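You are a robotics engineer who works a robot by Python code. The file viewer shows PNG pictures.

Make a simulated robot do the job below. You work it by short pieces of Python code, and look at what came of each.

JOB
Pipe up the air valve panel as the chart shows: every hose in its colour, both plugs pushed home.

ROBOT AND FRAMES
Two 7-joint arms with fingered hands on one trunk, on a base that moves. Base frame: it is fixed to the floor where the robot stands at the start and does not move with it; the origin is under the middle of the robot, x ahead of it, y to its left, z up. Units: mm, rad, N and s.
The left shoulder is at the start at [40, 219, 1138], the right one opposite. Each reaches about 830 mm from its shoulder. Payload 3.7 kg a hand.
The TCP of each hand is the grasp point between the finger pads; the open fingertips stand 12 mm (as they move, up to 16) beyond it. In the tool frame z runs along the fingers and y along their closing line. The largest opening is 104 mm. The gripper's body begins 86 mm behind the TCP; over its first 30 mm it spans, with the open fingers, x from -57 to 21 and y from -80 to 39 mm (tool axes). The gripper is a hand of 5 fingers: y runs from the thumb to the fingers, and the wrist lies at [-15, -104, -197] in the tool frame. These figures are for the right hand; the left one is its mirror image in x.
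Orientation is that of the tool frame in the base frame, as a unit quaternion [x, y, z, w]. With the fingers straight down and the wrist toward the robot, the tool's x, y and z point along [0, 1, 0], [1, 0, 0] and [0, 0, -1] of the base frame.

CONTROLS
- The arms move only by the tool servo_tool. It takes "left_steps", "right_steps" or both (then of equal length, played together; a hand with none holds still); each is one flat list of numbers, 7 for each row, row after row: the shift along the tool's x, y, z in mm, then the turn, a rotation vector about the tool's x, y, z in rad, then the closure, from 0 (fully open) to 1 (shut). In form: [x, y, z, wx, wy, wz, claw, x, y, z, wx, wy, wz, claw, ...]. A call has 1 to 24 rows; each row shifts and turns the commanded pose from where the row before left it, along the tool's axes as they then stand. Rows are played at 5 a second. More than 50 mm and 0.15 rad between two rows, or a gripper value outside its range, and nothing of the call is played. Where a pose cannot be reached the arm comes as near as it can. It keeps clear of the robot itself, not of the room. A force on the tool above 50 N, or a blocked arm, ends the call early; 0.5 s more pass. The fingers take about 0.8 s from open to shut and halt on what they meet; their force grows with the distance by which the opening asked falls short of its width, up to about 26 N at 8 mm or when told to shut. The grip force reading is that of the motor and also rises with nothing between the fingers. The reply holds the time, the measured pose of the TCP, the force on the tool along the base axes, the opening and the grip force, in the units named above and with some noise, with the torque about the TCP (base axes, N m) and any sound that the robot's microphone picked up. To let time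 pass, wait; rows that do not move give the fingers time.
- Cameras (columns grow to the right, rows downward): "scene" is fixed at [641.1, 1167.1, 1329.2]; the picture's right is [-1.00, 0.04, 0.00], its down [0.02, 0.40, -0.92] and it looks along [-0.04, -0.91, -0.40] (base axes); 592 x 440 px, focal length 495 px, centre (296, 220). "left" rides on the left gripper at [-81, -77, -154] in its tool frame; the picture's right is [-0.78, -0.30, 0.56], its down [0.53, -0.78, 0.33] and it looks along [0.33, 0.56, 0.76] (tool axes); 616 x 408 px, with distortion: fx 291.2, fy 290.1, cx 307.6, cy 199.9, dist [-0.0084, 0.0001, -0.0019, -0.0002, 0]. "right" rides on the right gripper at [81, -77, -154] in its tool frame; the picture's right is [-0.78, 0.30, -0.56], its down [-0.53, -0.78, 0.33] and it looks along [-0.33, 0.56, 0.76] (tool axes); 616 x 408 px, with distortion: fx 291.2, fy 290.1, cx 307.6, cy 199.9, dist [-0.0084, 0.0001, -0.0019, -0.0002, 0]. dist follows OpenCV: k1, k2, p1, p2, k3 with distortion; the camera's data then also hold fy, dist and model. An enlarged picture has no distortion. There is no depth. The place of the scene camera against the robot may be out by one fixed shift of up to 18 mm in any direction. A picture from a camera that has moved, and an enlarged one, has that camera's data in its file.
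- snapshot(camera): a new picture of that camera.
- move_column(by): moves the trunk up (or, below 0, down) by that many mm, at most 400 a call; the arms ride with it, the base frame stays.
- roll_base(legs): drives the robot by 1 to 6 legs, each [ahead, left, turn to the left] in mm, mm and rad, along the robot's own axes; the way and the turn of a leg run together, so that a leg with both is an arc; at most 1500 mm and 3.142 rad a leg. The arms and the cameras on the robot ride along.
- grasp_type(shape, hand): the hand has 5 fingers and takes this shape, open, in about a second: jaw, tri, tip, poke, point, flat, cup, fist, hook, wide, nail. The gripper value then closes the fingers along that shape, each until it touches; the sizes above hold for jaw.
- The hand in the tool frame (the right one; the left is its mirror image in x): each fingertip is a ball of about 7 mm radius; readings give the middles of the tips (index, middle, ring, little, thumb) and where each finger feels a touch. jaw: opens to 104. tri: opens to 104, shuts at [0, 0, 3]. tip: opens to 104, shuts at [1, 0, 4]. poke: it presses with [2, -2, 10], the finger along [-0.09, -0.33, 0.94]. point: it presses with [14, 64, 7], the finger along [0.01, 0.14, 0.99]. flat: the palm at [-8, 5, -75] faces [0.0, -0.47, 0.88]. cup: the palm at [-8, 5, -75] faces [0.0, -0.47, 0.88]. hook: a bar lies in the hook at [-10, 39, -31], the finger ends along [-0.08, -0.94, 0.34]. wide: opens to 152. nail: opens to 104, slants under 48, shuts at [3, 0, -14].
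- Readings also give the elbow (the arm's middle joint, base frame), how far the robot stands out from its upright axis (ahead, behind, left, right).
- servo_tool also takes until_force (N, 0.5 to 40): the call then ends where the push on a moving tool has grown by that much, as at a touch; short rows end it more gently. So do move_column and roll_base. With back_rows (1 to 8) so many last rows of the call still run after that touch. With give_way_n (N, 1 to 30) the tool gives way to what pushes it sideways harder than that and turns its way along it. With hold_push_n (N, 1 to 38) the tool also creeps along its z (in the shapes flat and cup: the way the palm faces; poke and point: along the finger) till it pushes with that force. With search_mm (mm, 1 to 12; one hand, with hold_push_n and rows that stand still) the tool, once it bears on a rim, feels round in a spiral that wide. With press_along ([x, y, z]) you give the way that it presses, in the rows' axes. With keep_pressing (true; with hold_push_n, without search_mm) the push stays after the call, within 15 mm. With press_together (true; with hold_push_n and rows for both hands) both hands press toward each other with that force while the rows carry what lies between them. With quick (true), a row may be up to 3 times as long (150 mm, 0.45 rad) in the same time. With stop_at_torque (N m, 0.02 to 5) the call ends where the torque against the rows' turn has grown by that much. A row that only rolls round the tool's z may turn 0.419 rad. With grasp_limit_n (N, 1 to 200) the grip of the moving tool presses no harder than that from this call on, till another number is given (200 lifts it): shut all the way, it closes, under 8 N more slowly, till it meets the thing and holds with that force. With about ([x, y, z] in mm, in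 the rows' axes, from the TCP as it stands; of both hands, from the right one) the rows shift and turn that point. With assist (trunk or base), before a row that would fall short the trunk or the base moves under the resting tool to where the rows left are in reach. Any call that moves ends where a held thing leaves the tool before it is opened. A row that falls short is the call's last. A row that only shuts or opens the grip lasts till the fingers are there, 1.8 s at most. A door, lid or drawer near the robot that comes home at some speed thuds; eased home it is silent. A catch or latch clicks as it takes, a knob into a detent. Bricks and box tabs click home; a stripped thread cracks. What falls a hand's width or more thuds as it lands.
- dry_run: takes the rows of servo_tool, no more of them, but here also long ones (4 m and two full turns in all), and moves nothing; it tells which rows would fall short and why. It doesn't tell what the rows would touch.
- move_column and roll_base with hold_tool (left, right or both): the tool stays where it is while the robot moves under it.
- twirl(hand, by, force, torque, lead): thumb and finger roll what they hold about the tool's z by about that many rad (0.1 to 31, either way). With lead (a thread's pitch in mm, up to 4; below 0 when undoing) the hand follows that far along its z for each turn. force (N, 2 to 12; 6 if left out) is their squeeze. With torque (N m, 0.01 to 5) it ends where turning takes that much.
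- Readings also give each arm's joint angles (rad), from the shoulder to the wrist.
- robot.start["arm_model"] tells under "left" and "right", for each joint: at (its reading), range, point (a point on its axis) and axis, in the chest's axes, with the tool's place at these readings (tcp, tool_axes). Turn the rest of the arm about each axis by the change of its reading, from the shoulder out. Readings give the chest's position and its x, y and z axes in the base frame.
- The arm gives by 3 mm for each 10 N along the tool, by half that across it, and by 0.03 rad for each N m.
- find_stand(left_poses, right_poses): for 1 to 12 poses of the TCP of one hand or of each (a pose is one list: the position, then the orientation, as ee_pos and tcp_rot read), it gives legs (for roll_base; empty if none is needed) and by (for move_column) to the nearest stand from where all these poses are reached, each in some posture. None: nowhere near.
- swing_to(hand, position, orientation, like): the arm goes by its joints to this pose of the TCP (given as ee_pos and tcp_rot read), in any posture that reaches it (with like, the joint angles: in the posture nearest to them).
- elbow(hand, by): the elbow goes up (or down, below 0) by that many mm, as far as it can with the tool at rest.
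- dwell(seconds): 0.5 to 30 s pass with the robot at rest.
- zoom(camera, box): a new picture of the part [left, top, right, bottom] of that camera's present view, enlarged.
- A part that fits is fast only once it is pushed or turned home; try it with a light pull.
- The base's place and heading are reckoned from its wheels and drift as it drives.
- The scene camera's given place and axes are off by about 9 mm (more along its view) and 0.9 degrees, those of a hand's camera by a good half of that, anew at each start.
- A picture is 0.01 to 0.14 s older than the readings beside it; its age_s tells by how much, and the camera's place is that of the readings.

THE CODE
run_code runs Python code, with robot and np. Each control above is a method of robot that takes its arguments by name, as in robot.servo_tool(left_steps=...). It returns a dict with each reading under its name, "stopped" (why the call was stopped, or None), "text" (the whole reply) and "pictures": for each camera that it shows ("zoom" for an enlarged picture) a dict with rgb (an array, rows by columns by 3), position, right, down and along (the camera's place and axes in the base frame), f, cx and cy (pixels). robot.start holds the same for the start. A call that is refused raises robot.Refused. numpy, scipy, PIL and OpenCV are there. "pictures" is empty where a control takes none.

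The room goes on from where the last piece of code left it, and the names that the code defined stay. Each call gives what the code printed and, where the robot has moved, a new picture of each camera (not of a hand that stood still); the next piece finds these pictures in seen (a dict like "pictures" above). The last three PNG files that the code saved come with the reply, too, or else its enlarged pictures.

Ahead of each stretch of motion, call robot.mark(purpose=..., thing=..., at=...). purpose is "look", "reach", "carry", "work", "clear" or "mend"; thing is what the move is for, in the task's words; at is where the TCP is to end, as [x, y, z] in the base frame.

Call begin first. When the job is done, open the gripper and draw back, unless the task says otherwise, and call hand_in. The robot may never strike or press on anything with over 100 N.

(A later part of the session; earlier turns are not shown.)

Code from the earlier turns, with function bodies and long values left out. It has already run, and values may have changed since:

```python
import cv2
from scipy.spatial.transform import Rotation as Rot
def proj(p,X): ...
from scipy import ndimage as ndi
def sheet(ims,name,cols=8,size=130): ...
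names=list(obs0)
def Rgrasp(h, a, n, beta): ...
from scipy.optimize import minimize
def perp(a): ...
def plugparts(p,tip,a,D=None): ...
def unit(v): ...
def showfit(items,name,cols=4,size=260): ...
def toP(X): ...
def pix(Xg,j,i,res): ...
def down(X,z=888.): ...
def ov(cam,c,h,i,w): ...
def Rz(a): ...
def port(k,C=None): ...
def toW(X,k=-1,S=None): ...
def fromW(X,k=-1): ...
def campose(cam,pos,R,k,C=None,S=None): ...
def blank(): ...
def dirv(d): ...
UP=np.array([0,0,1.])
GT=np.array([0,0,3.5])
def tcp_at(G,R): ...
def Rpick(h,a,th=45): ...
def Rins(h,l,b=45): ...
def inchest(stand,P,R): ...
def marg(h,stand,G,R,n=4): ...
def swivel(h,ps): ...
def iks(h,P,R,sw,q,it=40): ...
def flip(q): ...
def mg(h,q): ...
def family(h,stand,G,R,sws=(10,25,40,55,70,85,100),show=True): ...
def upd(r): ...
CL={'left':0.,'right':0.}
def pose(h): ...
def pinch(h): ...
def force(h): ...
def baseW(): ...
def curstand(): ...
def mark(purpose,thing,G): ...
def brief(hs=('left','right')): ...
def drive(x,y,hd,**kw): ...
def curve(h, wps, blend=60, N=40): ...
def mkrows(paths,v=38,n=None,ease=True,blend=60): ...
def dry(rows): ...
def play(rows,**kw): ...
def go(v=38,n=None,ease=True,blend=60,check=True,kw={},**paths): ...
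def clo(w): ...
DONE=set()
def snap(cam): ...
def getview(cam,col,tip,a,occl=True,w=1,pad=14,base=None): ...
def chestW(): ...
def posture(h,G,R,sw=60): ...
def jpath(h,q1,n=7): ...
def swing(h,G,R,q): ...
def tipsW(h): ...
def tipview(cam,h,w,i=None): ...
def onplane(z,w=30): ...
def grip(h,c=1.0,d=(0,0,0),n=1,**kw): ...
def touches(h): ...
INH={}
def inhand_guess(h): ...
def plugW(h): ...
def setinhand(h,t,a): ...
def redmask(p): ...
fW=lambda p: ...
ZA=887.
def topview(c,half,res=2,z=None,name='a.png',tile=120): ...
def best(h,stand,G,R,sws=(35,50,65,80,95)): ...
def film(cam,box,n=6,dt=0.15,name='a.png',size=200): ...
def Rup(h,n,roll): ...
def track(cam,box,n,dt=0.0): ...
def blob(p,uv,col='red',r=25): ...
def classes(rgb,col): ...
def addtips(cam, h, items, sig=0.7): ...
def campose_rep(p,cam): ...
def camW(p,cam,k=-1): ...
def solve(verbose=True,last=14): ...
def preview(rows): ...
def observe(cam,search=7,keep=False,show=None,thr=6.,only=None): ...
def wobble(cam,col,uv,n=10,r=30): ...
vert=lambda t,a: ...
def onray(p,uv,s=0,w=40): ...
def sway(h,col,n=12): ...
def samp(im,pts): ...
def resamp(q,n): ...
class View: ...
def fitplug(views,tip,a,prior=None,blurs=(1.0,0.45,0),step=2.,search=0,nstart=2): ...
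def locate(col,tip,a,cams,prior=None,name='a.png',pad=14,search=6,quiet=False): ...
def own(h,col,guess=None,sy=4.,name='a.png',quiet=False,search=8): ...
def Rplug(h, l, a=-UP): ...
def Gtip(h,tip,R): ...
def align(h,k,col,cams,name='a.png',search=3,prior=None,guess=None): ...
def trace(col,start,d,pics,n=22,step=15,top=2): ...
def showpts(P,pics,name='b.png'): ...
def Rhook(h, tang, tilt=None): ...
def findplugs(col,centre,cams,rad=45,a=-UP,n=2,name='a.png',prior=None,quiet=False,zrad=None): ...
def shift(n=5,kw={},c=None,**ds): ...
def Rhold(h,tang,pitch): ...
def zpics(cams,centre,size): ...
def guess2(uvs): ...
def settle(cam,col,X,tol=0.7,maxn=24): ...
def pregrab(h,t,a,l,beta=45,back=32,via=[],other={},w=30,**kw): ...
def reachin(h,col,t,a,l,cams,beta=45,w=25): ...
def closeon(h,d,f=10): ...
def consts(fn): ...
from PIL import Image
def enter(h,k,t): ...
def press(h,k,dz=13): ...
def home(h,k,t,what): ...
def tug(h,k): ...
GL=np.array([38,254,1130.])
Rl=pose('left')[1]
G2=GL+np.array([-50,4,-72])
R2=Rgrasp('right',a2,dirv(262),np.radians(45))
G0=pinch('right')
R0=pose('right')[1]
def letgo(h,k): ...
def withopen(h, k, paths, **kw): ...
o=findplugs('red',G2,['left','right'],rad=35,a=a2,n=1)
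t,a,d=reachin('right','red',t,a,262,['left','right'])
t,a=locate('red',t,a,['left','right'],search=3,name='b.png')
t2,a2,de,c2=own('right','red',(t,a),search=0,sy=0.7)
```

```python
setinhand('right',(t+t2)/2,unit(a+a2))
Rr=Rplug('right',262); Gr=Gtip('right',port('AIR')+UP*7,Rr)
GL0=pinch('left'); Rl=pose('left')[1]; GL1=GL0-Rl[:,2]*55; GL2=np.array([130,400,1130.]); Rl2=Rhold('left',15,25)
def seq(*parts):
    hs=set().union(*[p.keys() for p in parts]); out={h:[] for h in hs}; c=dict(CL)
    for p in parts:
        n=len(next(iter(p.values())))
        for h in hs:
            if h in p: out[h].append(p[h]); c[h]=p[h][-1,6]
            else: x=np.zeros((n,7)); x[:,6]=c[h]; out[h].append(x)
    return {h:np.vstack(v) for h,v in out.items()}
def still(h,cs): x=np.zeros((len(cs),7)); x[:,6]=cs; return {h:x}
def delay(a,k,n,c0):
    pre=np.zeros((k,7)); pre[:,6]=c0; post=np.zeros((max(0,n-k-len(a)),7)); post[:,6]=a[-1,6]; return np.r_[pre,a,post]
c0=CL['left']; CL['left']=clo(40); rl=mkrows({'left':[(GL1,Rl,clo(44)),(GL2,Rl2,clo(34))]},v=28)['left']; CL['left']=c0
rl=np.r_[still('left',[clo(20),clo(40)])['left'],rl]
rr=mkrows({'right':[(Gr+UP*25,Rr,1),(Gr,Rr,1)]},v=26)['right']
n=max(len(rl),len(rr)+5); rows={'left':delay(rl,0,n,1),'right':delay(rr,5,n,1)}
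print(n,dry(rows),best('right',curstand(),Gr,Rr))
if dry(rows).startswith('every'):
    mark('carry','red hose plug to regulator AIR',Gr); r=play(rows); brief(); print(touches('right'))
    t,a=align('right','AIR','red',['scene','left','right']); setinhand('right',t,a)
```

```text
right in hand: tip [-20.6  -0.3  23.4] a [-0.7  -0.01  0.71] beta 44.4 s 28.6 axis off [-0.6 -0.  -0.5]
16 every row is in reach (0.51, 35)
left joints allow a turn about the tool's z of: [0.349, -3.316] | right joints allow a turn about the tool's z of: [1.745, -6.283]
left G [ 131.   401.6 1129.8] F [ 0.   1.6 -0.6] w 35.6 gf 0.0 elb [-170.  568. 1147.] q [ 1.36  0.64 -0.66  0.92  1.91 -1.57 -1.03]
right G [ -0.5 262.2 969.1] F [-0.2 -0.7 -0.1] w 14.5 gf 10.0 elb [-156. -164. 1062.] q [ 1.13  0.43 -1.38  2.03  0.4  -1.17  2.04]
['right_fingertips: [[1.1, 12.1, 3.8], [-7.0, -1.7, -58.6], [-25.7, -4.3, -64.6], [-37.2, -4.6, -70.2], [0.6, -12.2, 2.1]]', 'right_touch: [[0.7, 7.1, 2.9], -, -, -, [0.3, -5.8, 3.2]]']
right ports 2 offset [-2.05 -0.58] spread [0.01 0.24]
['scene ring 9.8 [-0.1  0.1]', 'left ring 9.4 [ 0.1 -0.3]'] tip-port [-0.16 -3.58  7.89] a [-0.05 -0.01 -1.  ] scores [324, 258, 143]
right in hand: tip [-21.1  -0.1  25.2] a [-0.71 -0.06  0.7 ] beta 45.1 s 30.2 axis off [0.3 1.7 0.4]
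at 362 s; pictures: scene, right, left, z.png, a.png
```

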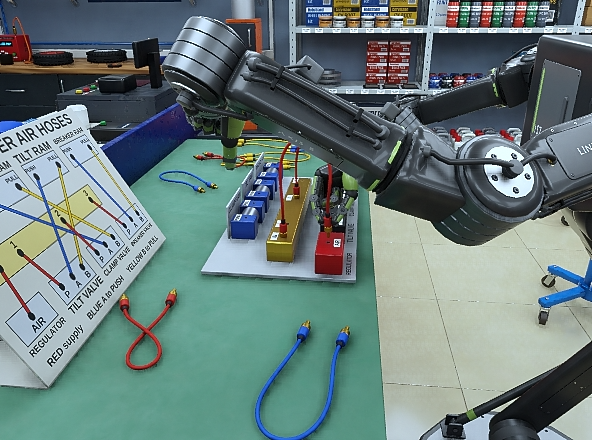

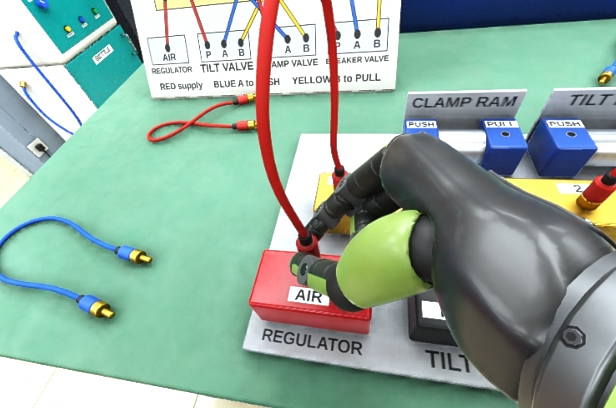

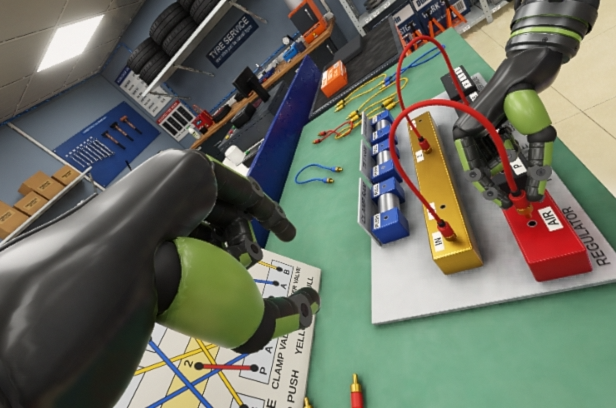

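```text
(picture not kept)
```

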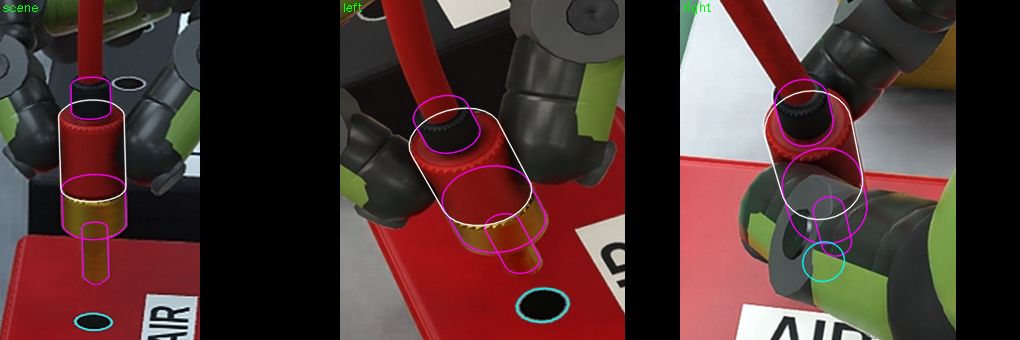

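```python
def enter(h,k):
    X=port(k); R0=pose(h)[1]; t,a=plugW(h); ax=np.cross(a,-UP); R=Rot.from_rotvec(ax).as_matrix()@R0 if np.linalg.norm(ax)>0.025 else R0
    ra=mkrows({h:[(Gtip(h,X+UP*2.5,R),R,1)]},n=2 if np.linalg.norm(X+UP*2.5-t)<8 else 3)[h]
    rb=np.zeros((6,7)); rb[:,:3]=R.T@np.array([0,0,-11/6]); rb[:,6]=1
    r=play({h:np.r_[ra,rb]},until_force=5); tt=plugW(h)[0]-X; print('enter',r['stopped'],tt.round(1),force(h).round(1),'snap' in r['text']); return tt[2]
def press(h,k,dz=13):
    y=pose(h)[1][:,1]*[1,1,0]
    for dz_,uf,g,n in [(dz,18,13,8),(5,7,14,4)]:
        r=shift(n,kw=dict(until_force=uf,grasp_limit_n=g),**{h:-UP*dz_-y*0.1*dz_}); sn=[l for l in r['text'].split('\n') if 'snap' in l or 'click' in l]
        print('press',r['stopped'],(plugW(h)[0]-port(k)).round(1),force(h).round(1),sn)
        if sn: return True
        if r['stopped'] or force(h)[2]<5 or force(h)[2]>17: return False
    return False
def tug(h,k):
    f=force(h)[2]; y=pose(h)[1][:,1]*[1,1,0]; dz=(f+3.5)*0.88; r=shift(4 if f>3 else 2,kw=dict(until_force=float(max(f,0)+5)),**{h:UP*dz+y*0.1*dz}); print('pull',r['stopped'],(plugW(h)[0]-port(k)).round(1),force(h).round(1)); return force(h)[2]
def home(h,k,what):
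    mark('work','push '+what+' home',pinch(h)+port(k)-plugW(h)[0]-UP*12.7)
    z=enter(h,k)
    if z>-3.5: print('not entered'); return False
    if not press(h,k,dz=float(np.clip(z+20,9,14))): print(touches(h)); return False
    tug(h,k); brief([h]); print(touches(h)); return True
def seated(h,k,col,cams):
    return align(h,k,col,cams,search=3,guess=(port(k)-UP*12,-UP),prior=lambda t,a:1500*np.sum((a+UP)**2)+0.5*np.sum((t-port(k))[:2]**2))
ok=home('right','AIR','red plug in regulator AIR')
t,a=seated('right','AIR','red',['scene','left'])
```

```text
enter stopped in row 8 (right hand): the force on the tool changed by as much as was asked; the commanded pose now lies on the row's line, as far along as the tool got [ 0.8  1.7 -0.4] [0.4 0.2 1.6] False
not entered
left ports 4 offset [-0.15  1.53] spread [0.07 0.38]
[] tip-port [-1.01  0.56 -0.76] a [-0.02 -0.02 -1.  ] scores [261, 245]
at 364 s; pictures: scene, right, z.png, a.png
```

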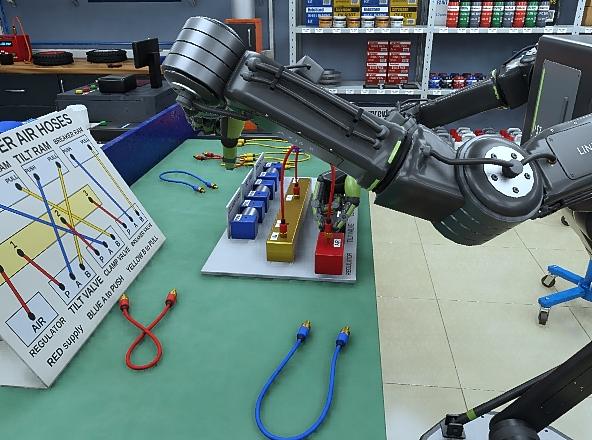

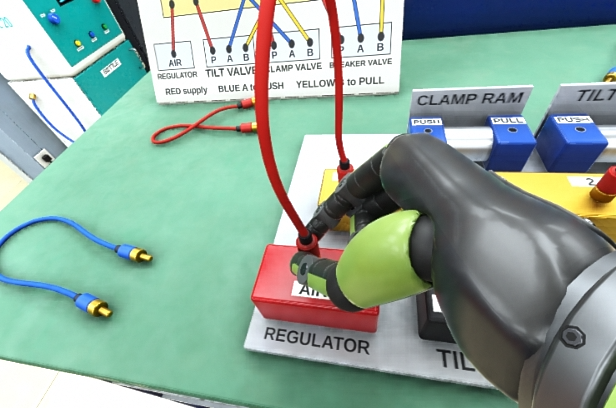

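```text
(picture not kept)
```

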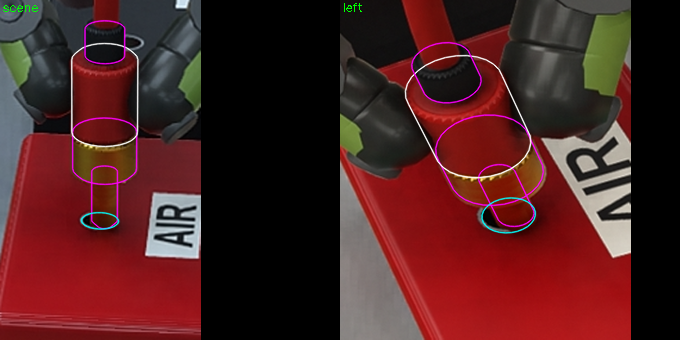

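```python
def nudge(h,k,d):
    R=pose(h)[1]; rows=np.zeros((7,7)); rows[0,:3]=R.T@np.array([d[0],d[1],0.5]); rows[2:,:3]=R.T@np.array([0,0,-9/5]); rows[:,6]=1
    r=play({h:rows},until_force=5); tt=plugW(h)[0]-port(k); print('nudge',r['stopped'],tt.round(1),force(h).round(1)); return tt[2]
z=nudge('right','AIR',[0.9,-1.3])
if z<-3.5 and press('right','AIR',float(np.clip(z+20,9,14))): tug('right','AIR')
brief(['right']); print(touches('right'))
t,a=seated('right','AIR','red',['scene','left'])
```

```text
nudge None [ 1.1 -1.  -8.2] [-0.1  0.3  3.9]
press None [  0.7  -0.1 -15.1] [ 0.2 -0.8 12.4] ['heard: snap']
pull None [  2.4   1.2 -10.3] [-1.5 -0.5 -1.8]
right joints allow a turn about the tool's z of: [1.745, -6.283]
right G [  1.  266.7 950.8] F [-1.5 -0.5 -1.8] w 12.8 gf 13.3 elb [-166. -161. 1041.] q [ 1.05  0.42 -1.39  2.02  0.28 -1.13  2.04]
['right_fingertips: [[0.8, 11.5, 2.9], [-7.0, -1.7, -58.6], [-25.7, -4.3, -64.6], [-37.2, -4.6, -70.2], [-2.3, -12.4, 2.1]]', 'right_touch: [[0.2, 6.5, 2.5], -, -, -, [-1.9, -6.9, 3.3]]']
left ports 4 offset [ 0.09 -0.4 ] spread [0.09 0.35]
[] tip-port [ -0.1   -2.3  -13.81] a [-0.01 -0.02 -1.  ] scores [166, 201]
at 369 s; pictures: scene, right, z.png, a.png
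```

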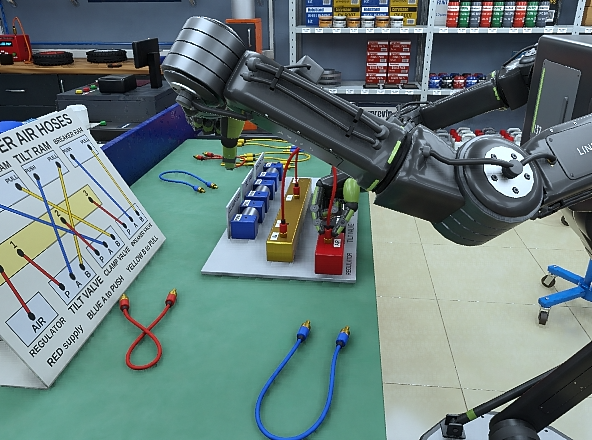

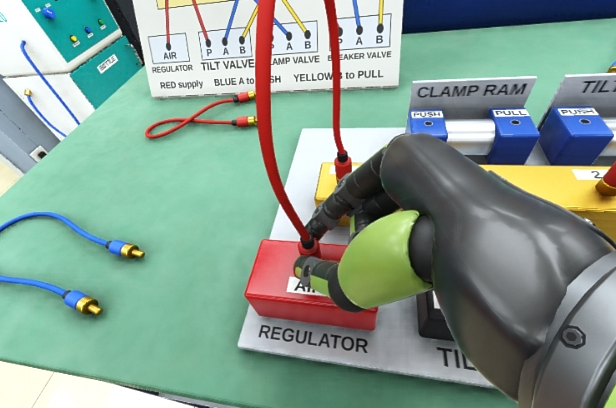

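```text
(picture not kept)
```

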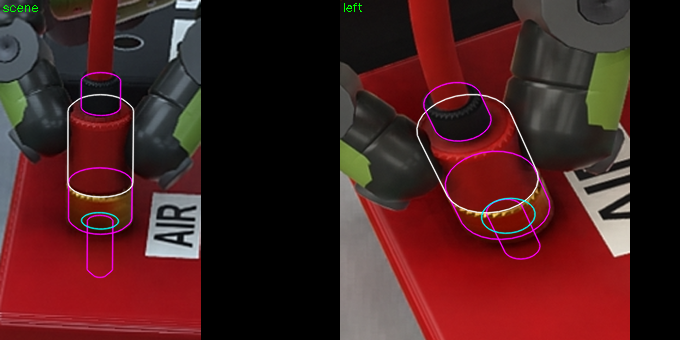

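```python
onb=lambda t,a: 4*(t[2]-ZA)**2*0.05+600*a[2]**2
tA,aA=locate('red',np.array([242,405,ZA])+dirv(283)*24,dirv(283),['scene','right'],prior=onb,search=12,name='a.png')
tB,aB=locate('red',np.array([310,425,ZA])+dirv(305)*24,dirv(305),['scene','right'],prior=onb,search=12,name='c.png')
pics=zpics(['scene','right'],[255,490,885],200)
PA=trace('red',tA-aA*46,-aA,pics,n=22)
print(PA.round(0).tolist()); showpts(PA,pics)
```

```text
tip [244.5 382.  887.7] a [ 0.14 -0.99 -0.  ] G [240.1 412.6 887.8] az 278 scores [351, 355]
tip [320.7 407.5 888. ] a [ 0.45 -0.89 -0.  ] G [306.7 435.2 888.1] az 297 scores [347, 316]
[[238.0, 428.0, 888.0], [238.0, 442.0, 888.0], [241.0, 457.0, 887.0], [245.0, 471.0, 885.0], [249.0, 486.0, 883.0], [254.0, 500.0, 881.0], [258.0, 514.0, 878.0], [259.0, 529.0, 875.0], [254.0, 542.0, 869.0], [244.0, 553.0, 869.0], [231.0, 558.0, 874.0], [217.0, 558.0, 880.0], [208.0, 555.0, 891.0], [203.0, 545.0, 901.0], [196.0, 533.0, 908.0], [189.0, 522.0, 914.0], [182.0, 510.0, 921.0], [175.0, 499.0, 927.0], [168.0, 487.0, 934.0], [161.0, 476.0, 941.0], [154.0, 464.0, 947.0], [147.0, 453.0, 954.0], [140.0, 441.0, 959.0]]
at 369 s; pictures: a.png, c.png, b.png
```

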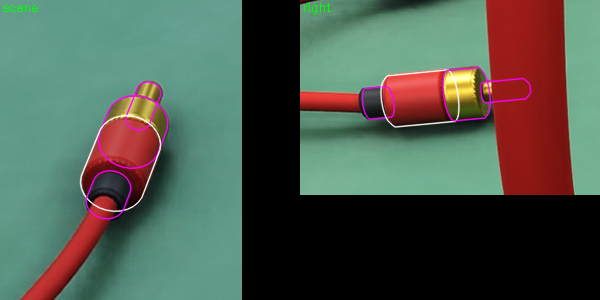

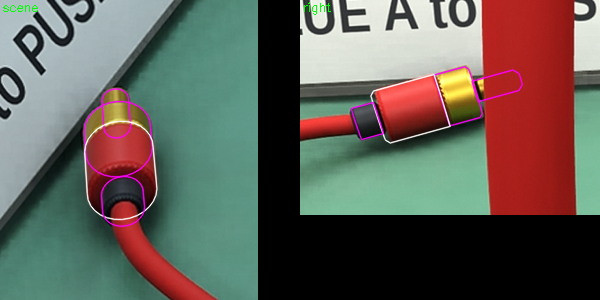

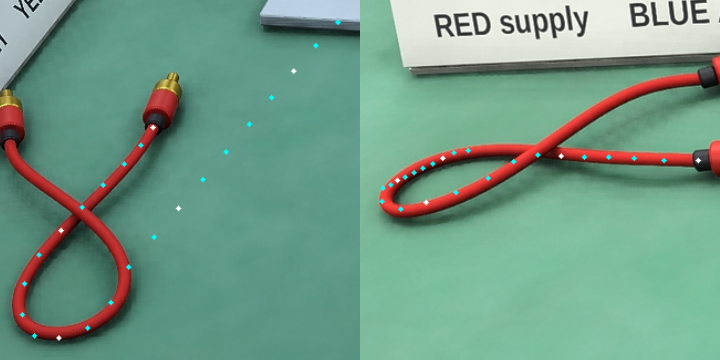

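```python
from scipy.interpolate import CubicSpline
def trace2(col,start,d,p,end=None,n=34,step=10,z=884):
    m=ndi.gaussian_filter(classes(p['rgb'],col)[1],1.0); beams=[(0.,[np.array([start[0],start[1],z],float)],np.arctan2(d[1],d[0]),0.)]; g=np.linspace(-.7,.7,29); fin=[]
    for i in range(n):
        new=[]
        for sc,P,h,k0 in beams:
            D_=np.c_[np.cos(h+g),np.sin(h+g),0*g]; tot=-0.8*g**2-1.5*(g-k0)**2
            for f in (0.5,1.0):
                uv=proj(p,P[-1]+D_*step*f); tot=tot+0.5*ndi.map_coordinates(m,[uv[:,1],uv[:,0]],order=1)
            new+=[(sc+tot[k],P+[P[-1]+D_[k]*step],h+g[k],g[k]) for k in np.argsort(-tot)[:8]]
        new.sort(key=lambda x:-x[0]); beams=[]
        for b in new:
            if all(np.linalg.norm(b[1][-1]-c[1][-1])+6*abs(b[2]-c[2])>1.5 for c in beams): beams.append(b)
            if len(beams)>=60: break
        if end is not None and i>22: fin+=[(b[0]/(i+1),b[1]) for b in beams if np.linalg.norm(b[1][-1][:2]-end[:2])<12]
    return np.array(max(fin,key=lambda x:x[0])[1] if fin else beams[0][1])
def resample(P,n):
    s=np.r_[0,np.cumsum(np.linalg.norm(np.diff(P,axis=0),axis=1))]; return CubicSpline(s,P)(np.linspace(0,s[-1],n)),s[-1]
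def fithose(col,P0,pics,ends=None,nc=14,zmin=882.8,wz=0.0):
    C,_=resample(P0,nc); u=np.linspace(0,1,nc); uu=np.linspace(0,1,70); B=CubicSpline(u,np.eye(nc))(uu); ms=[classes(p['rgb'],col)[1] for p in pics]
    for sg in (3,1.8,1.2):
        bl=[]
        for p,m in zip(pics,ms):
            sc=p['f']/np.linalg.norm(C.mean(0)-p['position']); b=ndi.gaussian_filter(m,sg*sc); bl.append(np.minimum(b/min(1,5.3/(sg*2.5)),1.0))
        def cost(x):
            c=x.reshape(-1,3); P=B@c; e=0
            for p,b in zip(pics,bl): uv=proj(p,P); e-=ndi.map_coordinates(b,[uv[:,1],uv[:,0]],order=1).sum()
            d2=np.diff(c,2,axis=0); L=np.linalg.norm(np.diff(c,axis=0),axis=1)
            e+=0.002*np.sum(d2[:,:2]**2)+0.02*np.sum(d2[:,2]**2)+0.05*np.sum((L-L.mean())**2)+0.2*np.sum(np.minimum(P[:,2]-zmin,0)**2)+wz*np.sum(P[:,2]-zmin)
            if ends is not None: e+=0.5*(np.sum((c[0]-ends[0])**2)+np.sum((c[-1]-ends[1])**2))
            return e
        C=minimize(cost,C.ravel(),method='L-BFGS-B',options=dict(eps=0.05,maxiter=80)).x.reshape(-1,3)
    P,L=resample(B@C,34); print('length %.0f'%L); return P
P0=trace2('red',tA-aA*46,-aA,pics[0],end=tB-aB*46); P0[-1]=tB-aB*46
P=fithose('red',P0,pics,(tA-aA*46,tB-aB*46)); print(P.round(0).astype(int).tolist()); showpts(P,pics)
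```

```text
length 324
[[238, 428, 888], [238, 437, 889], [238, 447, 889], [239, 457, 889], [240, 467, 888], [242, 476, 888], [245, 486, 887], [247, 495, 887], [249, 505, 886], [251, 514, 885], [253, 524, 885], [253, 534, 884], [252, 544, 884], [249, 553, 884], [243, 561, 884], [235, 566, 884], [225, 567, 884], [217, 563, 884], [210, 555, 885], [209, 545, 886], [210, 536, 887], [214, 527, 888], [220, 519, 889], [227, 512, 890], [234, 506, 891], [242, 500, 891], [251, 495, 892], [259, 490, 893], [267, 484, 893], [275, 478, 893], [283, 472, 893], [289, 465, 892], [295, 457, 890], [300, 449, 888]]
at 369 s; pictures: b.png
```

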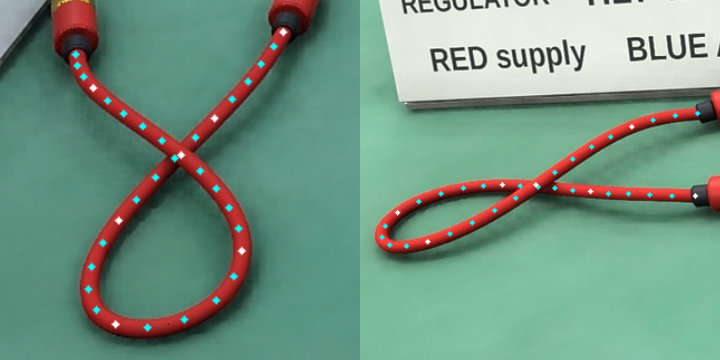

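```python
RED1=P.copy()
def chain(pts,k=2):
    pts=np.array(pts,float); return np.vstack([pts[i]+(pts[i+1]-pts[i])*u for i in range(len(pts)-1) for u in np.arange(k)/k]+[pts[-1]])
def handsph(h,w=14):
    o=(w-14)/2
    s=[chain([(0,11+o,2,7),(2,22+o,-14,8),(4,32+o*.7,-34,9),(8,32,-78,12)]),chain([(0,-11-o,2,7),(0,-22-o,-16,9),(0,-31-o*.7,-36,10),(2,-40,-62,17),(0,-45,-88,20)]),
       chain([(-9,-3,-56,7),(-10,14,-42,8),(-10,32,-46,9),(-10,32,-80,12)]),chain([(-25,-6,-63,7),(-27,12,-48,8),(-27,30,-50,9),(-27,30,-83,12)]),chain([(-37,-6,-69,7),(-42,10,-56,8),(-45,24,-60,9),(-45,24,-90,12)]),
       chain([(-3,8,-95,22),(-8,-30,-115,28),(-15,-58,-145,34),(-15,-104,-197,46)]),chain([(-36,6,-98,20),(-28,-30,-118,27)]),chain([(81,-80,-160,22),(60,-90,-178,14),(25,-98,-190,14)])]
    s=np.vstack(s)
    if h=='left': s[:,0]*=-1
    return s
def handW(h,G,R,w=14):
    s=handsph(h,w); return np.c_[tcp_at(G,R)+s[:,:3]@R.T,s[:,3]]
def overlay(cam,sph,centre,size):
    p=zpics([cam],centre,size)[0]; im=np.ascontiguousarray(p['rgb']).copy()
    for s in sph:
        d=(s[:3]-p['position'])@p['along']
        if d>20: u=proj(p,s[:3]); cv2.circle(im,(int(u[0]),int(u[1])),int(p['f']*s[3]/d),(0,255,255),1,cv2.LINE_AA)
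    return im
sr=handW('right',pinch('right'),pose('right')[1]); sl=handW('left',pinch('left'),pose('left')[1],35)
sheet([('l',overlay('left',sr,[-40,200,1030],260)),('s',overlay('scene',np.r_[sl,sr],[80,440,1150],420))],'b.png',2,600)
```

```text
at 369 s; pictures: b.png
```

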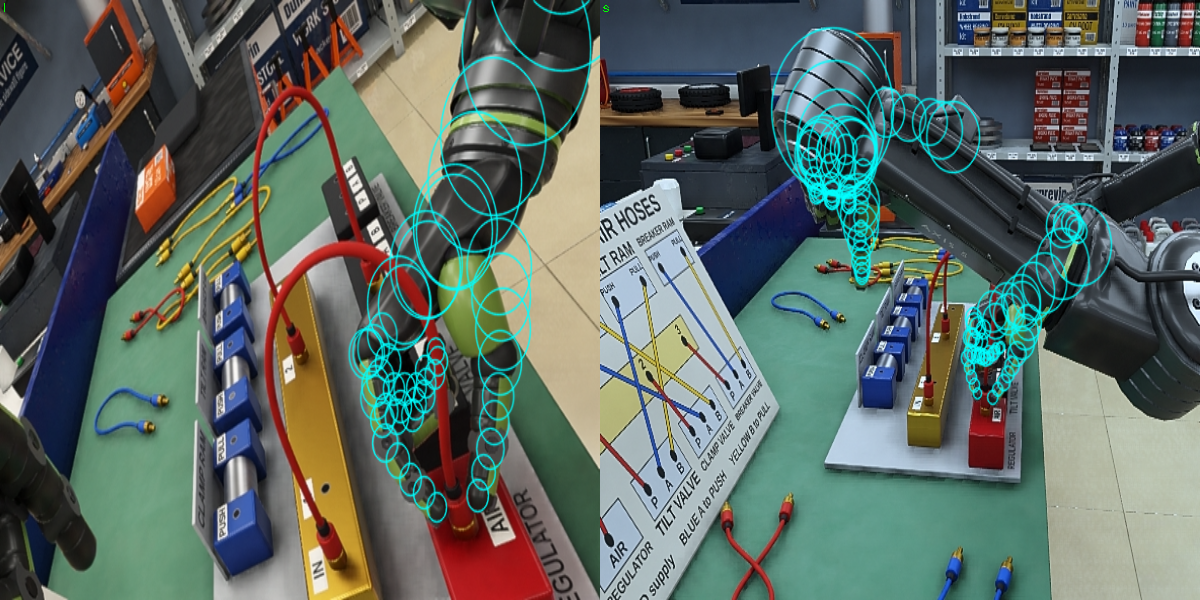

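```python
ARCH={}
def arch(k1,k2,L=325,n=32):
    if (k1,k2) in ARCH: return ARCH[k1,k2]
    A_,B_=port(k1)+UP*33,port(k2)+UP*33; sp=np.linalg.norm(B_-A_); ds=L/n
    f=lambda th:np.sum(np.diff(np.r_[np.pi/2,th,-np.pi/2])**2)
    cons=[dict(type='eq',fun=lambda th:[ds*np.cos(th).sum()-sp,ds*np.sin(th).sum()])]
    th=minimize(f,np.linspace(np.pi/2,-np.pi/2,n),constraints=cons,method='SLSQP').x
    P=A_+np.r_[0,np.cumsum(ds*np.cos(th))][:,None]*unit(B_-A_)+np.r_[0,np.cumsum(ds*np.sin(th))][:,None]*UP; ARCH[k1,k2]=P; return P
def clear(sph,pairs,extra=()):
    ks=[k for p in pairs for k in p]+list(extra); C=sph[:,:3]; r=sph[:,3]; o={}
    pl=np.array([port(k)+UP*z for k in ks for z in (5,15,25,35,50)]).reshape(-1,3)
    if len(pl): D=np.linalg.norm(C[:,None]-pl,axis=2)-r[:,None]-7; i=np.unravel_index(D.argmin(),D.shape); o['plug']=(round(D.min()),ks[i[1]//5])
    hs=[(round((np.linalg.norm(C[:,None]-arch(*p),axis=2)-r[:,None]-2.7).min()),p[0]) for p in pairs]
    if hs: o['hose']=min(hs)
    def box(lo,hi): return (np.linalg.norm(np.maximum(np.maximum(np.array(lo)-C,C-np.array(hi)),0),axis=1)-r).min()
    o['panel']=round(min(box([-30,-195,880],[18,295,931]),box([60,-90,880],[104,280,931]),box([148,-195,880],[192,195,931]),box([196,-200,880],[201,200,958]),(C[:,2]-r).min()-881))
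    return o
def hh(a,b): return round((np.linalg.norm(a[:,None,:3]-b[:,:3],axis=2)-a[:,3:]-b[:,3]).min())
ORDER=[('CP','M2'),('AIR','IN'),('TP','M1'),('CA','Cpush'),('CB','Cpull'),('TA','Tpush'),('TB','Tpull'),('BP','M3'),('BA','Bpush'),('BB','Bpull')]
print(names, [arch(*p)[:,2].max().round() for p in ORDER])
def leantab(k,pairs,extra=(),h='right',ls=None,b=45):
    out=[]
    for l in ls or (range(180,331,15) if h=='right' else range(30,181,15)):
        c=clear(handW(h,port(k)+UP*18,Rins(h,l,b),20),pairs,extra); out.append('%d:%d/%d%s'%(l,c['plug'][0],c['hose'][0],'!' if c['panel']<4 else ''))
    print('%-6s'%k,h[0],' '.join(out))
for i in range(2,10):
    for j in (0,1):
        leantab(ORDER[i][j],ORDER[:i]); leantab(ORDER[i][j],ORDER[:i],h='left')
```

```text
['AIR', 'IN', 'M1', 'M2', 'M3', 'TP', 'TA', 'TB', 'CP', 'CA', 'CB', 'BP', 'BA', 'BB', 'Cpush', 'Cpull', 'Tpush', 'Tpull', 'Bpush', 'Bpull'] [np.float64(1099.0), np.float64(1099.0), np.float64(1099.0), np.float64(1050.0), np.float64(1065.0), np.float64(1074.0), np.float64(1064.0), np.float64(1098.0), np.float64(1081.0), np.float64(1083.0)]
TP     r 180:47/48 195:59/64 210:66/69 225:49/52 240:29/32 255:16/20 270:13/9 285:9/-15 300:18/-22 315:14/-1 330:16/-18
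TP     l 30:-1/-17 45:-5/-4 60:-5/-7 75:-1/-27 90:-11/-16 105:-11/-10 120:0/0 135:19/17 150:33/32 165:40/44 180:48/52
M1     r 180:17/-8 195:24/7 210:30/23 225:33/40 240:31/36 255:19/15 270:15/-24 285:10/-26 300:20/-29 315:33/-7 330:29/27
M1     l 30:-5/-4 45:-14/-14 60:-5/-3 75:-1/-1 90:-6/-7 105:-12/-11 120:-8/-29 135:-7/-16 150:-9/-5 165:4/8 180:16/20
CA     r 180:3/7 195:9/14 210:13/19 225:16/23 240:20/27 255:23/30 270:27/33 285:23/30 300:20/27 315:16/23 330:13/18
CA     l 30:-11/-21 45:-12/-31 60:-1/-29 75:1/1 90:-6/1 105:-6/-5 120:-4/-3 135:-7/-2 150:-10/-7 165:-5/-1 180:2/6
Cpush  r 180:0/-32 195:8/-17 210:6/-27 225:15/-13 240:19/7 255:17/-29! 270:27/-25! 285:46/8! 300:66/45! 315:69/64! 330:73/78!
Cpush  l 30:66/72! 45:62/64! 60:53/42! 75:40/25! 90:27/9! 105:15/-18! 120:1/-38 135:-2/-14 150:-4/-28 165:-8/-15 180:-10/-17
CB     r 180:3/7 195:9/14 210:13/19 225:16/23 240:20/27 255:23/30 270:27/33 285:23/30 300:20/27 315:16/23 330:13/18
CB     l 30:-11/-31 45:-9/-19 60:-1/-18 75:1/-16 90:-12/-18 105:-10/-20 120:-9/-11 135:-7/-5 150:-10/-6 165:-5/0 180:2/6
Cpull  r 180:-4/-23 195:-9/-31 210:-6/-20 225:4/-31 240:9/-27 255:14/1! 270:25/17! 285:39/36! 300:53/53! 315:56/61! 330:51/55!
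Cpull  l 30:8/10! 45:0/-4! 60:2/-17! 75:2/-16! 90:-10/-38! 105:-10/-28! 120:-8/-43 135:7/-10 150:13/-3 165:10/-39 180:6/-24
TA     r 180:3/7 195:9/14 210:13/19 225:16/21 240:3/4 255:-15/-12 270:-11/-19 285:-2/-24 300:-5/-21 315:-5/-26 330:-1/-23
TA     l 30:-11/-21 45:-10/-10 60:-1/-21 75:1/-18 90:-6/1 105:-6/-5 120:-4/-3 135:-7/-2 150:-10/-7 165:-5/-1 180:2/6
Tpush  r 180:-1/-18 195:8/-23 210:5/-26 225:13/-27 240:25/-11 255:40/22! 270:46/47! 285:42/48! 300:39/45! 315:35/41! 330:31/36!
Tpush  l 30:-4/0! 45:-12/-11! 60:-4/-10! 75:-1/-19! 90:-7/-39! 105:-12/-25! 120:-8/-11 135:-6/-17 150:0/-30 165:-7/-19 180:-8/-18
TB     r 180:3/7 195:9/14 210:4/6 225:-4/-6 240:-12/-8 255:-15/-15 270:-11/-17 285:-2/-17 300:-4/-21 315:-9/-21 330:-12/-19
TB     l 30:-11/-35 45:-9/-23 60:-1/-31 75:1/-8 90:-12/-18 105:-10/-20 120:-9/-11 135:-7/-3 150:-10/-7 165:-5/0 180:2/6
Tpull  r 180:35/-22 195:34/-31 210:33/-7 225:44/22 240:59/57 255:63/68! 270:67/72! 285:63/68! 300:59/65! 315:56/61! 330:51/55!
Tpull  l 30:8/13! 45:0/-2! 60:2/-17! 75:2/-23! 90:-10/-31! 105:-10/-29! 120:-8/-43 135:7/-26 150:11/-16 165:26/14 180:34/33
BP     r 180:22/26 195:29/33 210:36/40 225:39/45 240:43/48 255:46/52 270:50/55 285:46/52 300:43/48 315:39/45 330:35/39
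BP     l 30:-2/-39 45:-9/-28 60:-4/-21 75:-2/-19 90:-11/-19 105:-15/-9 120:-12/-8 135:-4/1 150:4/9 165:10/16 180:20/25
M3     r 180:1/-7 195:6/-19 210:3/-5 225:11/11 240:23/26 255:37/41 270:49/53 285:40/44 300:33/36 315:24/26 330:10/13
M3     l 30:-9/-28 45:2/-28 60:8/-27 75:0/-27 90:-5/-27 105:-7/-29 120:3/-16 135:-5/-17 150:-13/-19 165:-10/-19 180:-7/-5
BA     r 180:3/7 195:9/14 210:13/19 225:16/23 240:20/27 255:23/30 270:27/33 285:23/30 300:20/27 315:16/23 330:13/18
BA     l 30:-11/-33 45:-9/-31 60:-4/-29 75:-2/-18 90:-11/-18 105:-15/-10 120:-4/-3 135:-7/-2 150:-10/-7 165:-5/-1 180:2/6
Bpush  r 180:7/-26 195:10/-5 210:18/-30 225:30/-11 240:39/22 255:42/44! 270:46/52! 285:42/48! 300:39/45! 315:35/41! 330:31/36!
Bpush  l 30:-4/2! 45:-13/-11! 60:-4/-15! 75:-1/-38! 90:-7/-38! 105:-12/-37! 120:-8/-22 135:-7/-26 150:-7/-31 165:-11/-8 180:-3/-2
BB     r 180:3/7 195:9/14 210:13/19 225:16/23 240:20/27 255:23/30 270:27/33 285:23/30 300:20/26 315:16/23 330:13/18
BB     l 30:-11/-22 45:-9/-23 60:-1/-19 75:1/-9 90:-12/-16 105:-10/-18 120:-9/-11 135:-7/-3 150:-10/-7 165:-5/0 180:2/6
Bpull  r 180:35/-27 195:35/-29 210:42/2 225:56/34 240:59/53 255:63/68! 270:66/72! 285:63/68! 300:59/65! 315:56/61! 330:51/55!
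Bpull  l 30:8/10! 45:0/-6! 60:2/-21! 75:2/-26! 90:-10/-27! 105:-10/-18! 120:-8/-41 135:7/-27 150:20/4 165:26/30 180:34/38
at 369 s; pictures: none, as the robot has not moved
```

```python
H=np.array([228,511,889.])
for tg in (115,125,135):
    print(tg,[ (th,best('left',curstand(),H,Rpick('left',dirv(tg),th))) for th in (-30,-15,0,15)])
done=ORDER[:2]
for l in (230,240,250):
    for back in (0,30,45):
        G=port('M1')+UP*58+dirv(l)*back; R=Rins('right',l); print(l,back,clear(handW('right',G,R,32),done),best('right',curstand(),G,R))
def pathclear(rows,pairs,extra=(),w=30):
    pv=preview(rows); out={}
    for h,o in pv.items():
        cs=[clear(handW(h,G,R,w),pairs,extra) for G,R in o]
        out[h]=[(k,min((c[k],i) for i,c in enumerate(cs))) for k in cs[0]]
    if len(pv)==2: out['hands']=min((hh(handW('left',*a),handW('right',*b)),i) for i,(a,b) in enumerate(zip(pv['left'],pv['right'])))
    return out
```

```text
115 [(-30, (0.91, 95)), (-15, (0.9, 95)), (0, (0.82, 50)), (15, (0.65, 50))]
125 [(-30, (1.03, 80)), (-15, (0.95, 80)), (0, (0.78, 65)), (15, (0.45, 35))]
135 [(-30, (1.1, 80)), (-15, (0.96, 80)), (0, (0.7, 50)), (15, (-1, 0))]
230 0 {'plug': (33, 'IN'), 'hose': (37, 'AIR'), 'panel': 52} (0.5, 80)
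230 30 {'plug': (45, 'CP'), 'hose': (38, 'CP'), 'panel': 52} (0.47, 80)
230 45 {'plug': (36, 'CP'), 'hose': (24, 'CP'), 'panel': 52} (0.45, 80)
240 0 {'plug': (36, 'IN'), 'hose': (39, 'CP'), 'panel': 52} (0.61, 65)
240 30 {'plug': (35, 'M2'), 'hose': (28, 'CP'), 'panel': 52} (0.51, 35)
240 45 {'plug': (34, 'M2'), 'hose': (14, 'CP'), 'panel': 52} (0.46, 35)
250 0 {'plug': (39, 'M2'), 'hose': (26, 'CP'), 'panel': 52} (0.62, 35)
250 30 {'plug': (23, 'M2'), 'hose': (11, 'CP'), 'panel': 52} (0.55, 50)
250 45 {'plug': (16, 'M2'), 'hose': (0, 'CP'), 'panel': 52} (0.51, 95)
at 369 s; pictures: none, as the robot has not moved
```

```python
Rh=Rpick('left',dirv(132),-18); G0=pinch('right'); R0=pose('right')[1]; GW=port('M1')+UP*60+dirv(240)*36; RW=Rins('right',240)
paths={'right':[(G0+dirv(255)*34+UP*26,R0,clo(30)),(GW,RW,clo(32))],'left':[(H+UP*110+[-15,-15,0],Rh,clo(22)),(H+UP*28,Rh,clo(17))]}
rows=mkrows(paths,v=40); print(len(rows['left']),pathclear(rows,done),dry(rows))
```

```text
21 {'right': [('plug', ((5, 'AIR'), 0)), ('hose', ((11, 'AIR'), 1)), ('panel', (15, 0))], 'left': [('plug', ((200, 'IN'), 0)), ('hose', ((148, 'AIR'), 0)), ('panel', (30, 20))], 'hands': (226, 0)} every row is in reach
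at 369 s; pictures: scene
```

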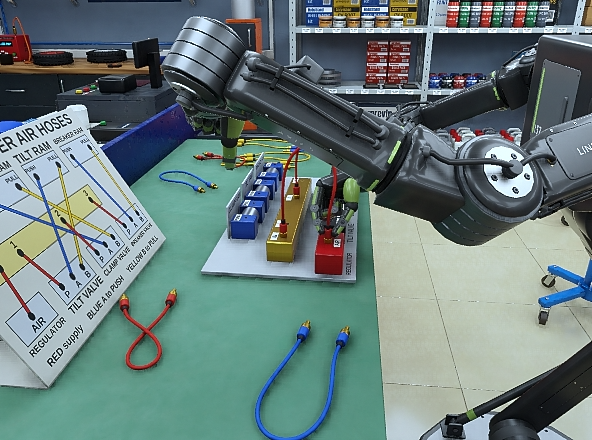

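```python
mark('reach','red hose for TP-M1',H)
r=withopen('right','AIR',paths,v=40)
pics=zpics(['scene','left'],[240,500,888],150)
P=fithose('red',RED1,pics); print(P[18:30].round(1).tolist()); showpts(P,pics); print(touches('left'))
```

```text
left joints allow a turn about the tool's z of: [1.396, -0.873] | right joints allow a turn about the tool's z of: [1.396, -6.283]
right G [ 63.4 164.1 994.8] F [ 0.8 -0.5  0.1] w 31.8 gf 0.1 elb [-173. -199. 1066.] q [ 1.11  0.55 -1.26  2.05  0.35 -1.39  2.19]
left G [226.7 511.2 917.9] F [ 0.4 -0.5  0.2] w 14.5 gf 0.1 elb [-189.  568. 1081.] q [ 1.11  0.65 -0.95  1.1   0.65 -1.13  1.22]
length 188
[[215.9, 559.2, 882.9], [212.3, 554.8, 883.2], [210.0, 549.6, 883.7], [209.2, 544.0, 884.3], [209.9, 538.4, 884.9], [211.6, 532.9, 885.5], [213.9, 527.7, 886.0], [216.8, 522.8, 886.4], [220.1, 518.2, 886.7], [224.0, 514.0, 886.9], [228.1, 510.0, 887.1], [232.3, 506.2, 887.2]]
['left_fingertips: [[-0.9, 14.9, 3.6], [8.6, -3.8, -46.7], [24.7, -7.1, -56.7], [36.0, -7.9, -61.9], [0.1, -15.8, 2.4]]']
at 375 s; pictures: scene, right, left, b.png
```

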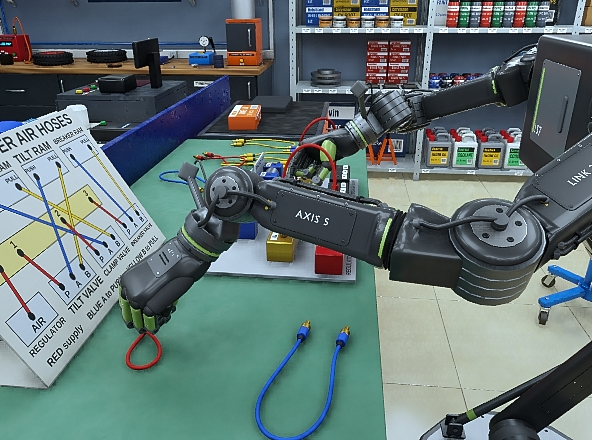

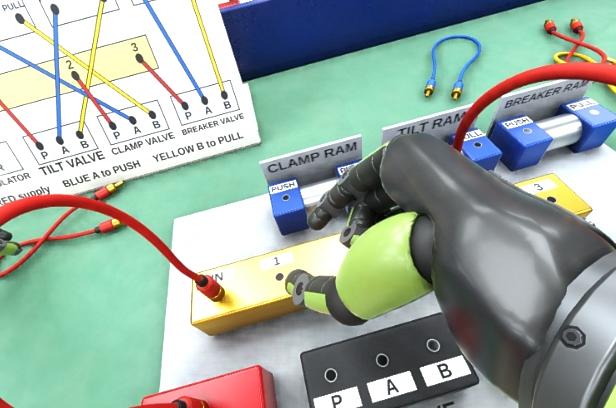

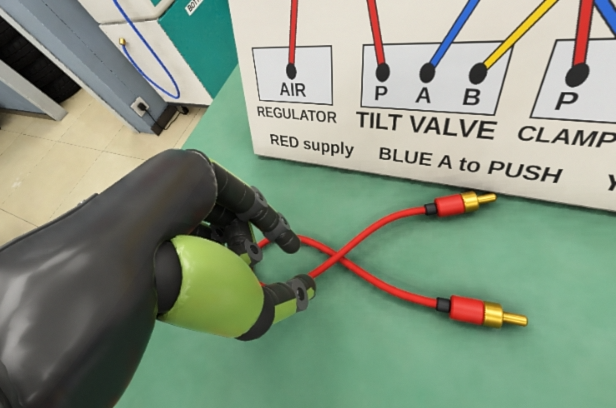

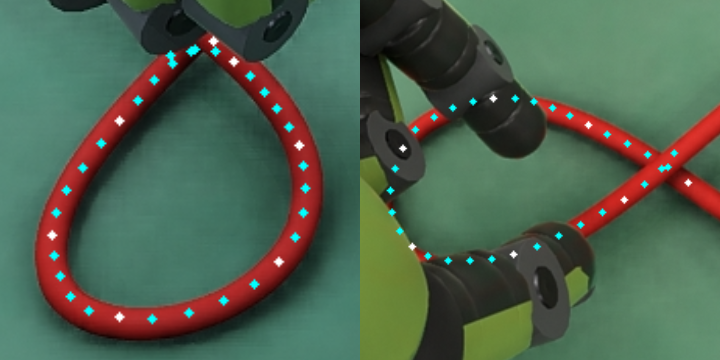

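```python
def touchdown(h,H,f=3,z=884):
    G=pinch(h); R=pose(h)[1]; d1=np.array([H[0],H[1],896])-G; n1=max(2,int(np.linalg.norm(d1)/6)+1)
    rows=np.zeros((n1+6,7)); rows[:n1,:3]=R.T@d1/n1; rows[n1:,:3]=R.T@np.array([0,0,(z-896)/6]); rows[:,6]=CL[h]
    r=play({h:rows},until_force=f); print(r['stopped']); brief([h]); print(touches(h))
touchdown('left',[229,509.5])
p=zpics(['left'],[229,510,889],70)[0]; Image.fromarray(p['rgb']).save('b.png')
```

```text
stopped in row 10 (left hand): the force on the tool changed by as much as was asked; the commanded pose now lies on the row's line, as far along as the tool got
STOPPED: stopped in row 10 (left hand): the force on the tool changed by as much as was asked; the commanded pose now lies on the row's line, as far along as the tool got
left joints allow a turn about the tool's z of: [1.222, -0.873] | stopped in row 10 (left hand): the force on the tool changed by as much as was asked; the commanded pose now lies on the row's line, as far along as the tool got
left G [230.  507.7 889.6] F [-0.1  0.4  1.8] w 14.4 gf 0.0 elb [-187.  558. 1069.] q [ 1.08  0.62 -0.95  1.04  0.62 -1.07  1.22]
['left_fingertips: [[-0.9, 14.9, 3.6], [8.6, -3.8, -46.7], [24.7, -7.1, -56.7], [36.0, -7.9, -61.9], [0.1, -15.8, 2.4]]', 'left_touch: [-, -, -, -, [5.0, -18.7, 11.8]]']
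at 377 s; pictures: scene, left, b.png
```

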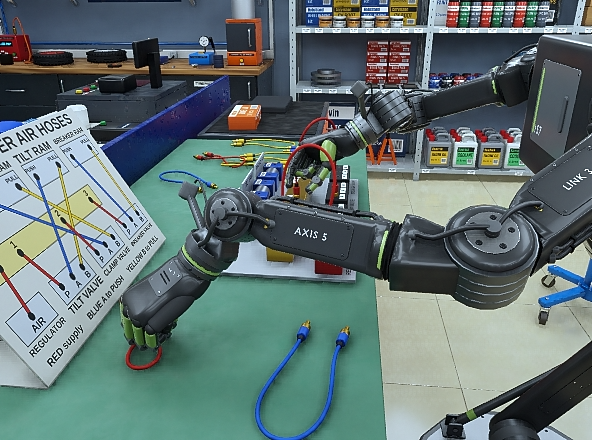

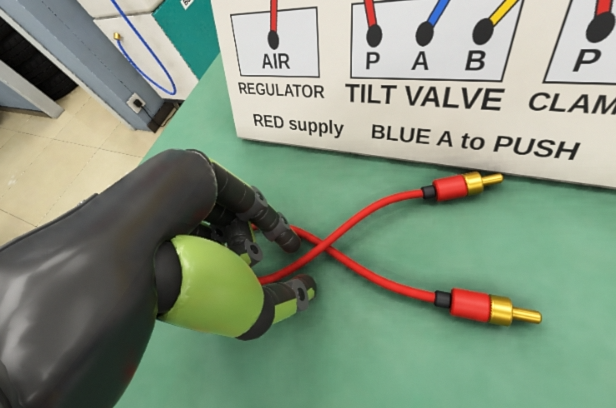

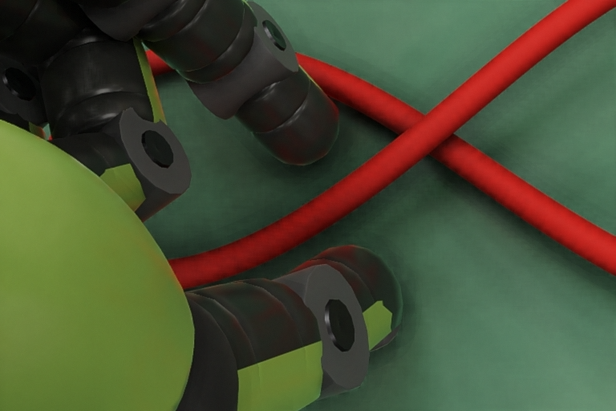

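```python
p=zpics(['left'],[235,505,889],110)[0]; m=classes(p['rgb'],'red')[1]; sp=camW(snap('scene'),'scene')['position']
for i in list(range(22,32))+[5,6,8,9]:
    X=RED1[i]; d=unit(X-sp); d=d/-d[2]; zs=np.arange(-8,8.01,0.2); Q=X+zs[:,None]*-d; uv=proj(p,Q); v=ndi.map_coordinates(m,[uv[:,1],uv[:,0]],order=1)
    print(i,X.round(1),(Q*v[:,None]).sum(0).round(1)/max(v.sum(),1e-6) if v.max()>.5 else None,'%.1f'%(v.sum()*.2))
blank()
print(pinch('left')+pose('left')[1]@(np.array([5,-18.7,11.8])-GT))
```

```text
22 [220.2 519.1 888.8] [222.28 514.97 885.41] 6.7
23 [227.1 512.1 889.7] [228.94 508.41 886.67] 5.7
24 [234.5 505.8 890.5] [236.21 502.44 887.86] 5.3
25 [242.4 500.  891.3] [245.01 494.89 887.35] 8.2
26 [250.6 494.7 892.1] [249.39 496.89 893.81] 10.1
27 [258.9 489.5 892.7] [260.72 486.17 890.16] 4.7
28 [267.2 484.2 893.1] [269.04 480.8  890.53] 4.9
29 [275.1 478.5 893.2] [277.06 474.95 890.54] 5.5
30 [282.5 472.1 892.8] [284.81 468.08 889.82] 6.9
31 [289.3 465.  891.9] [292.14 460.04 888.24] 8.8
5 [242.2 476.3 887.9] [241.32 478.1  889.21] 6.6
6 [244.6 485.8 887.3] [242.98 488.92 889.63] 9.0
8 [249.4 504.8 885.9] [250.37 503.04 884.52] 12.0
9 [251.4 514.4 885.2] [251.8  513.71 884.72] 6.8
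[214.58 496.9  880.12]
at 377 s; pictures: z.png
```

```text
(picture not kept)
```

```python
H=np.array([217.5,521.5,885.]); Rn=Rpick('left',dirv(124),0)
mark('reach','red hose for TP-M1',H)
go(left=[(np.array([222,517,918.]),Rn,CL['left'])],n=4)
upd(robot.grasp_type(shape='nail',hand='left')); CL['left']=0.
NP=np.array([-3.,0,-14])   # nail pinch point, left tool frame
def nailG(h,X,R):
    n=NP*[1 if h=='left' else -1,1,1]; return np.array(X,float)+R@(GT-n)
go(left=[(nailG('left',[H[0],H[1],903],Rn),Rn,clo(17))],n=5); print(touches('left'))
p=zpics(['left','scene'],[H[0],H[1],895],70); sheet([('l',p[0]['rgb']),('s',p[1]['rgb'])],'b.png',2,500)
```

```text
left joints allow a turn about the tool's z of: [1.047, -0.698]
left G [221.9 518.4 918.6] F [0.8 0.3 0. ] w 14.4 gf 0.2 elb [-163.  539. 1105.] q [ 1.23  0.55 -1.04  0.94  0.62 -1.26  0.95]
left joints allow a turn about the tool's z of: [1.047, -0.698]
left G [215.9 526.1 883.3] F [-0.1 -0.2 -0.6] w 27.1 gf 0.0 elb [-170.  541. 1084.] q [ 1.17  0.56 -1.04  0.93  0.6  -1.2   0.96]
['left_fingertips: [[-2.8, 18.2, -13.0], [8.6, -3.8, -46.7], [24.7, -7.1, -56.7], [36.0, -7.9, -61.9], [-2.3, -17.8, -15.6]]']
at 381 s; pictures: scene, left, b.png
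```

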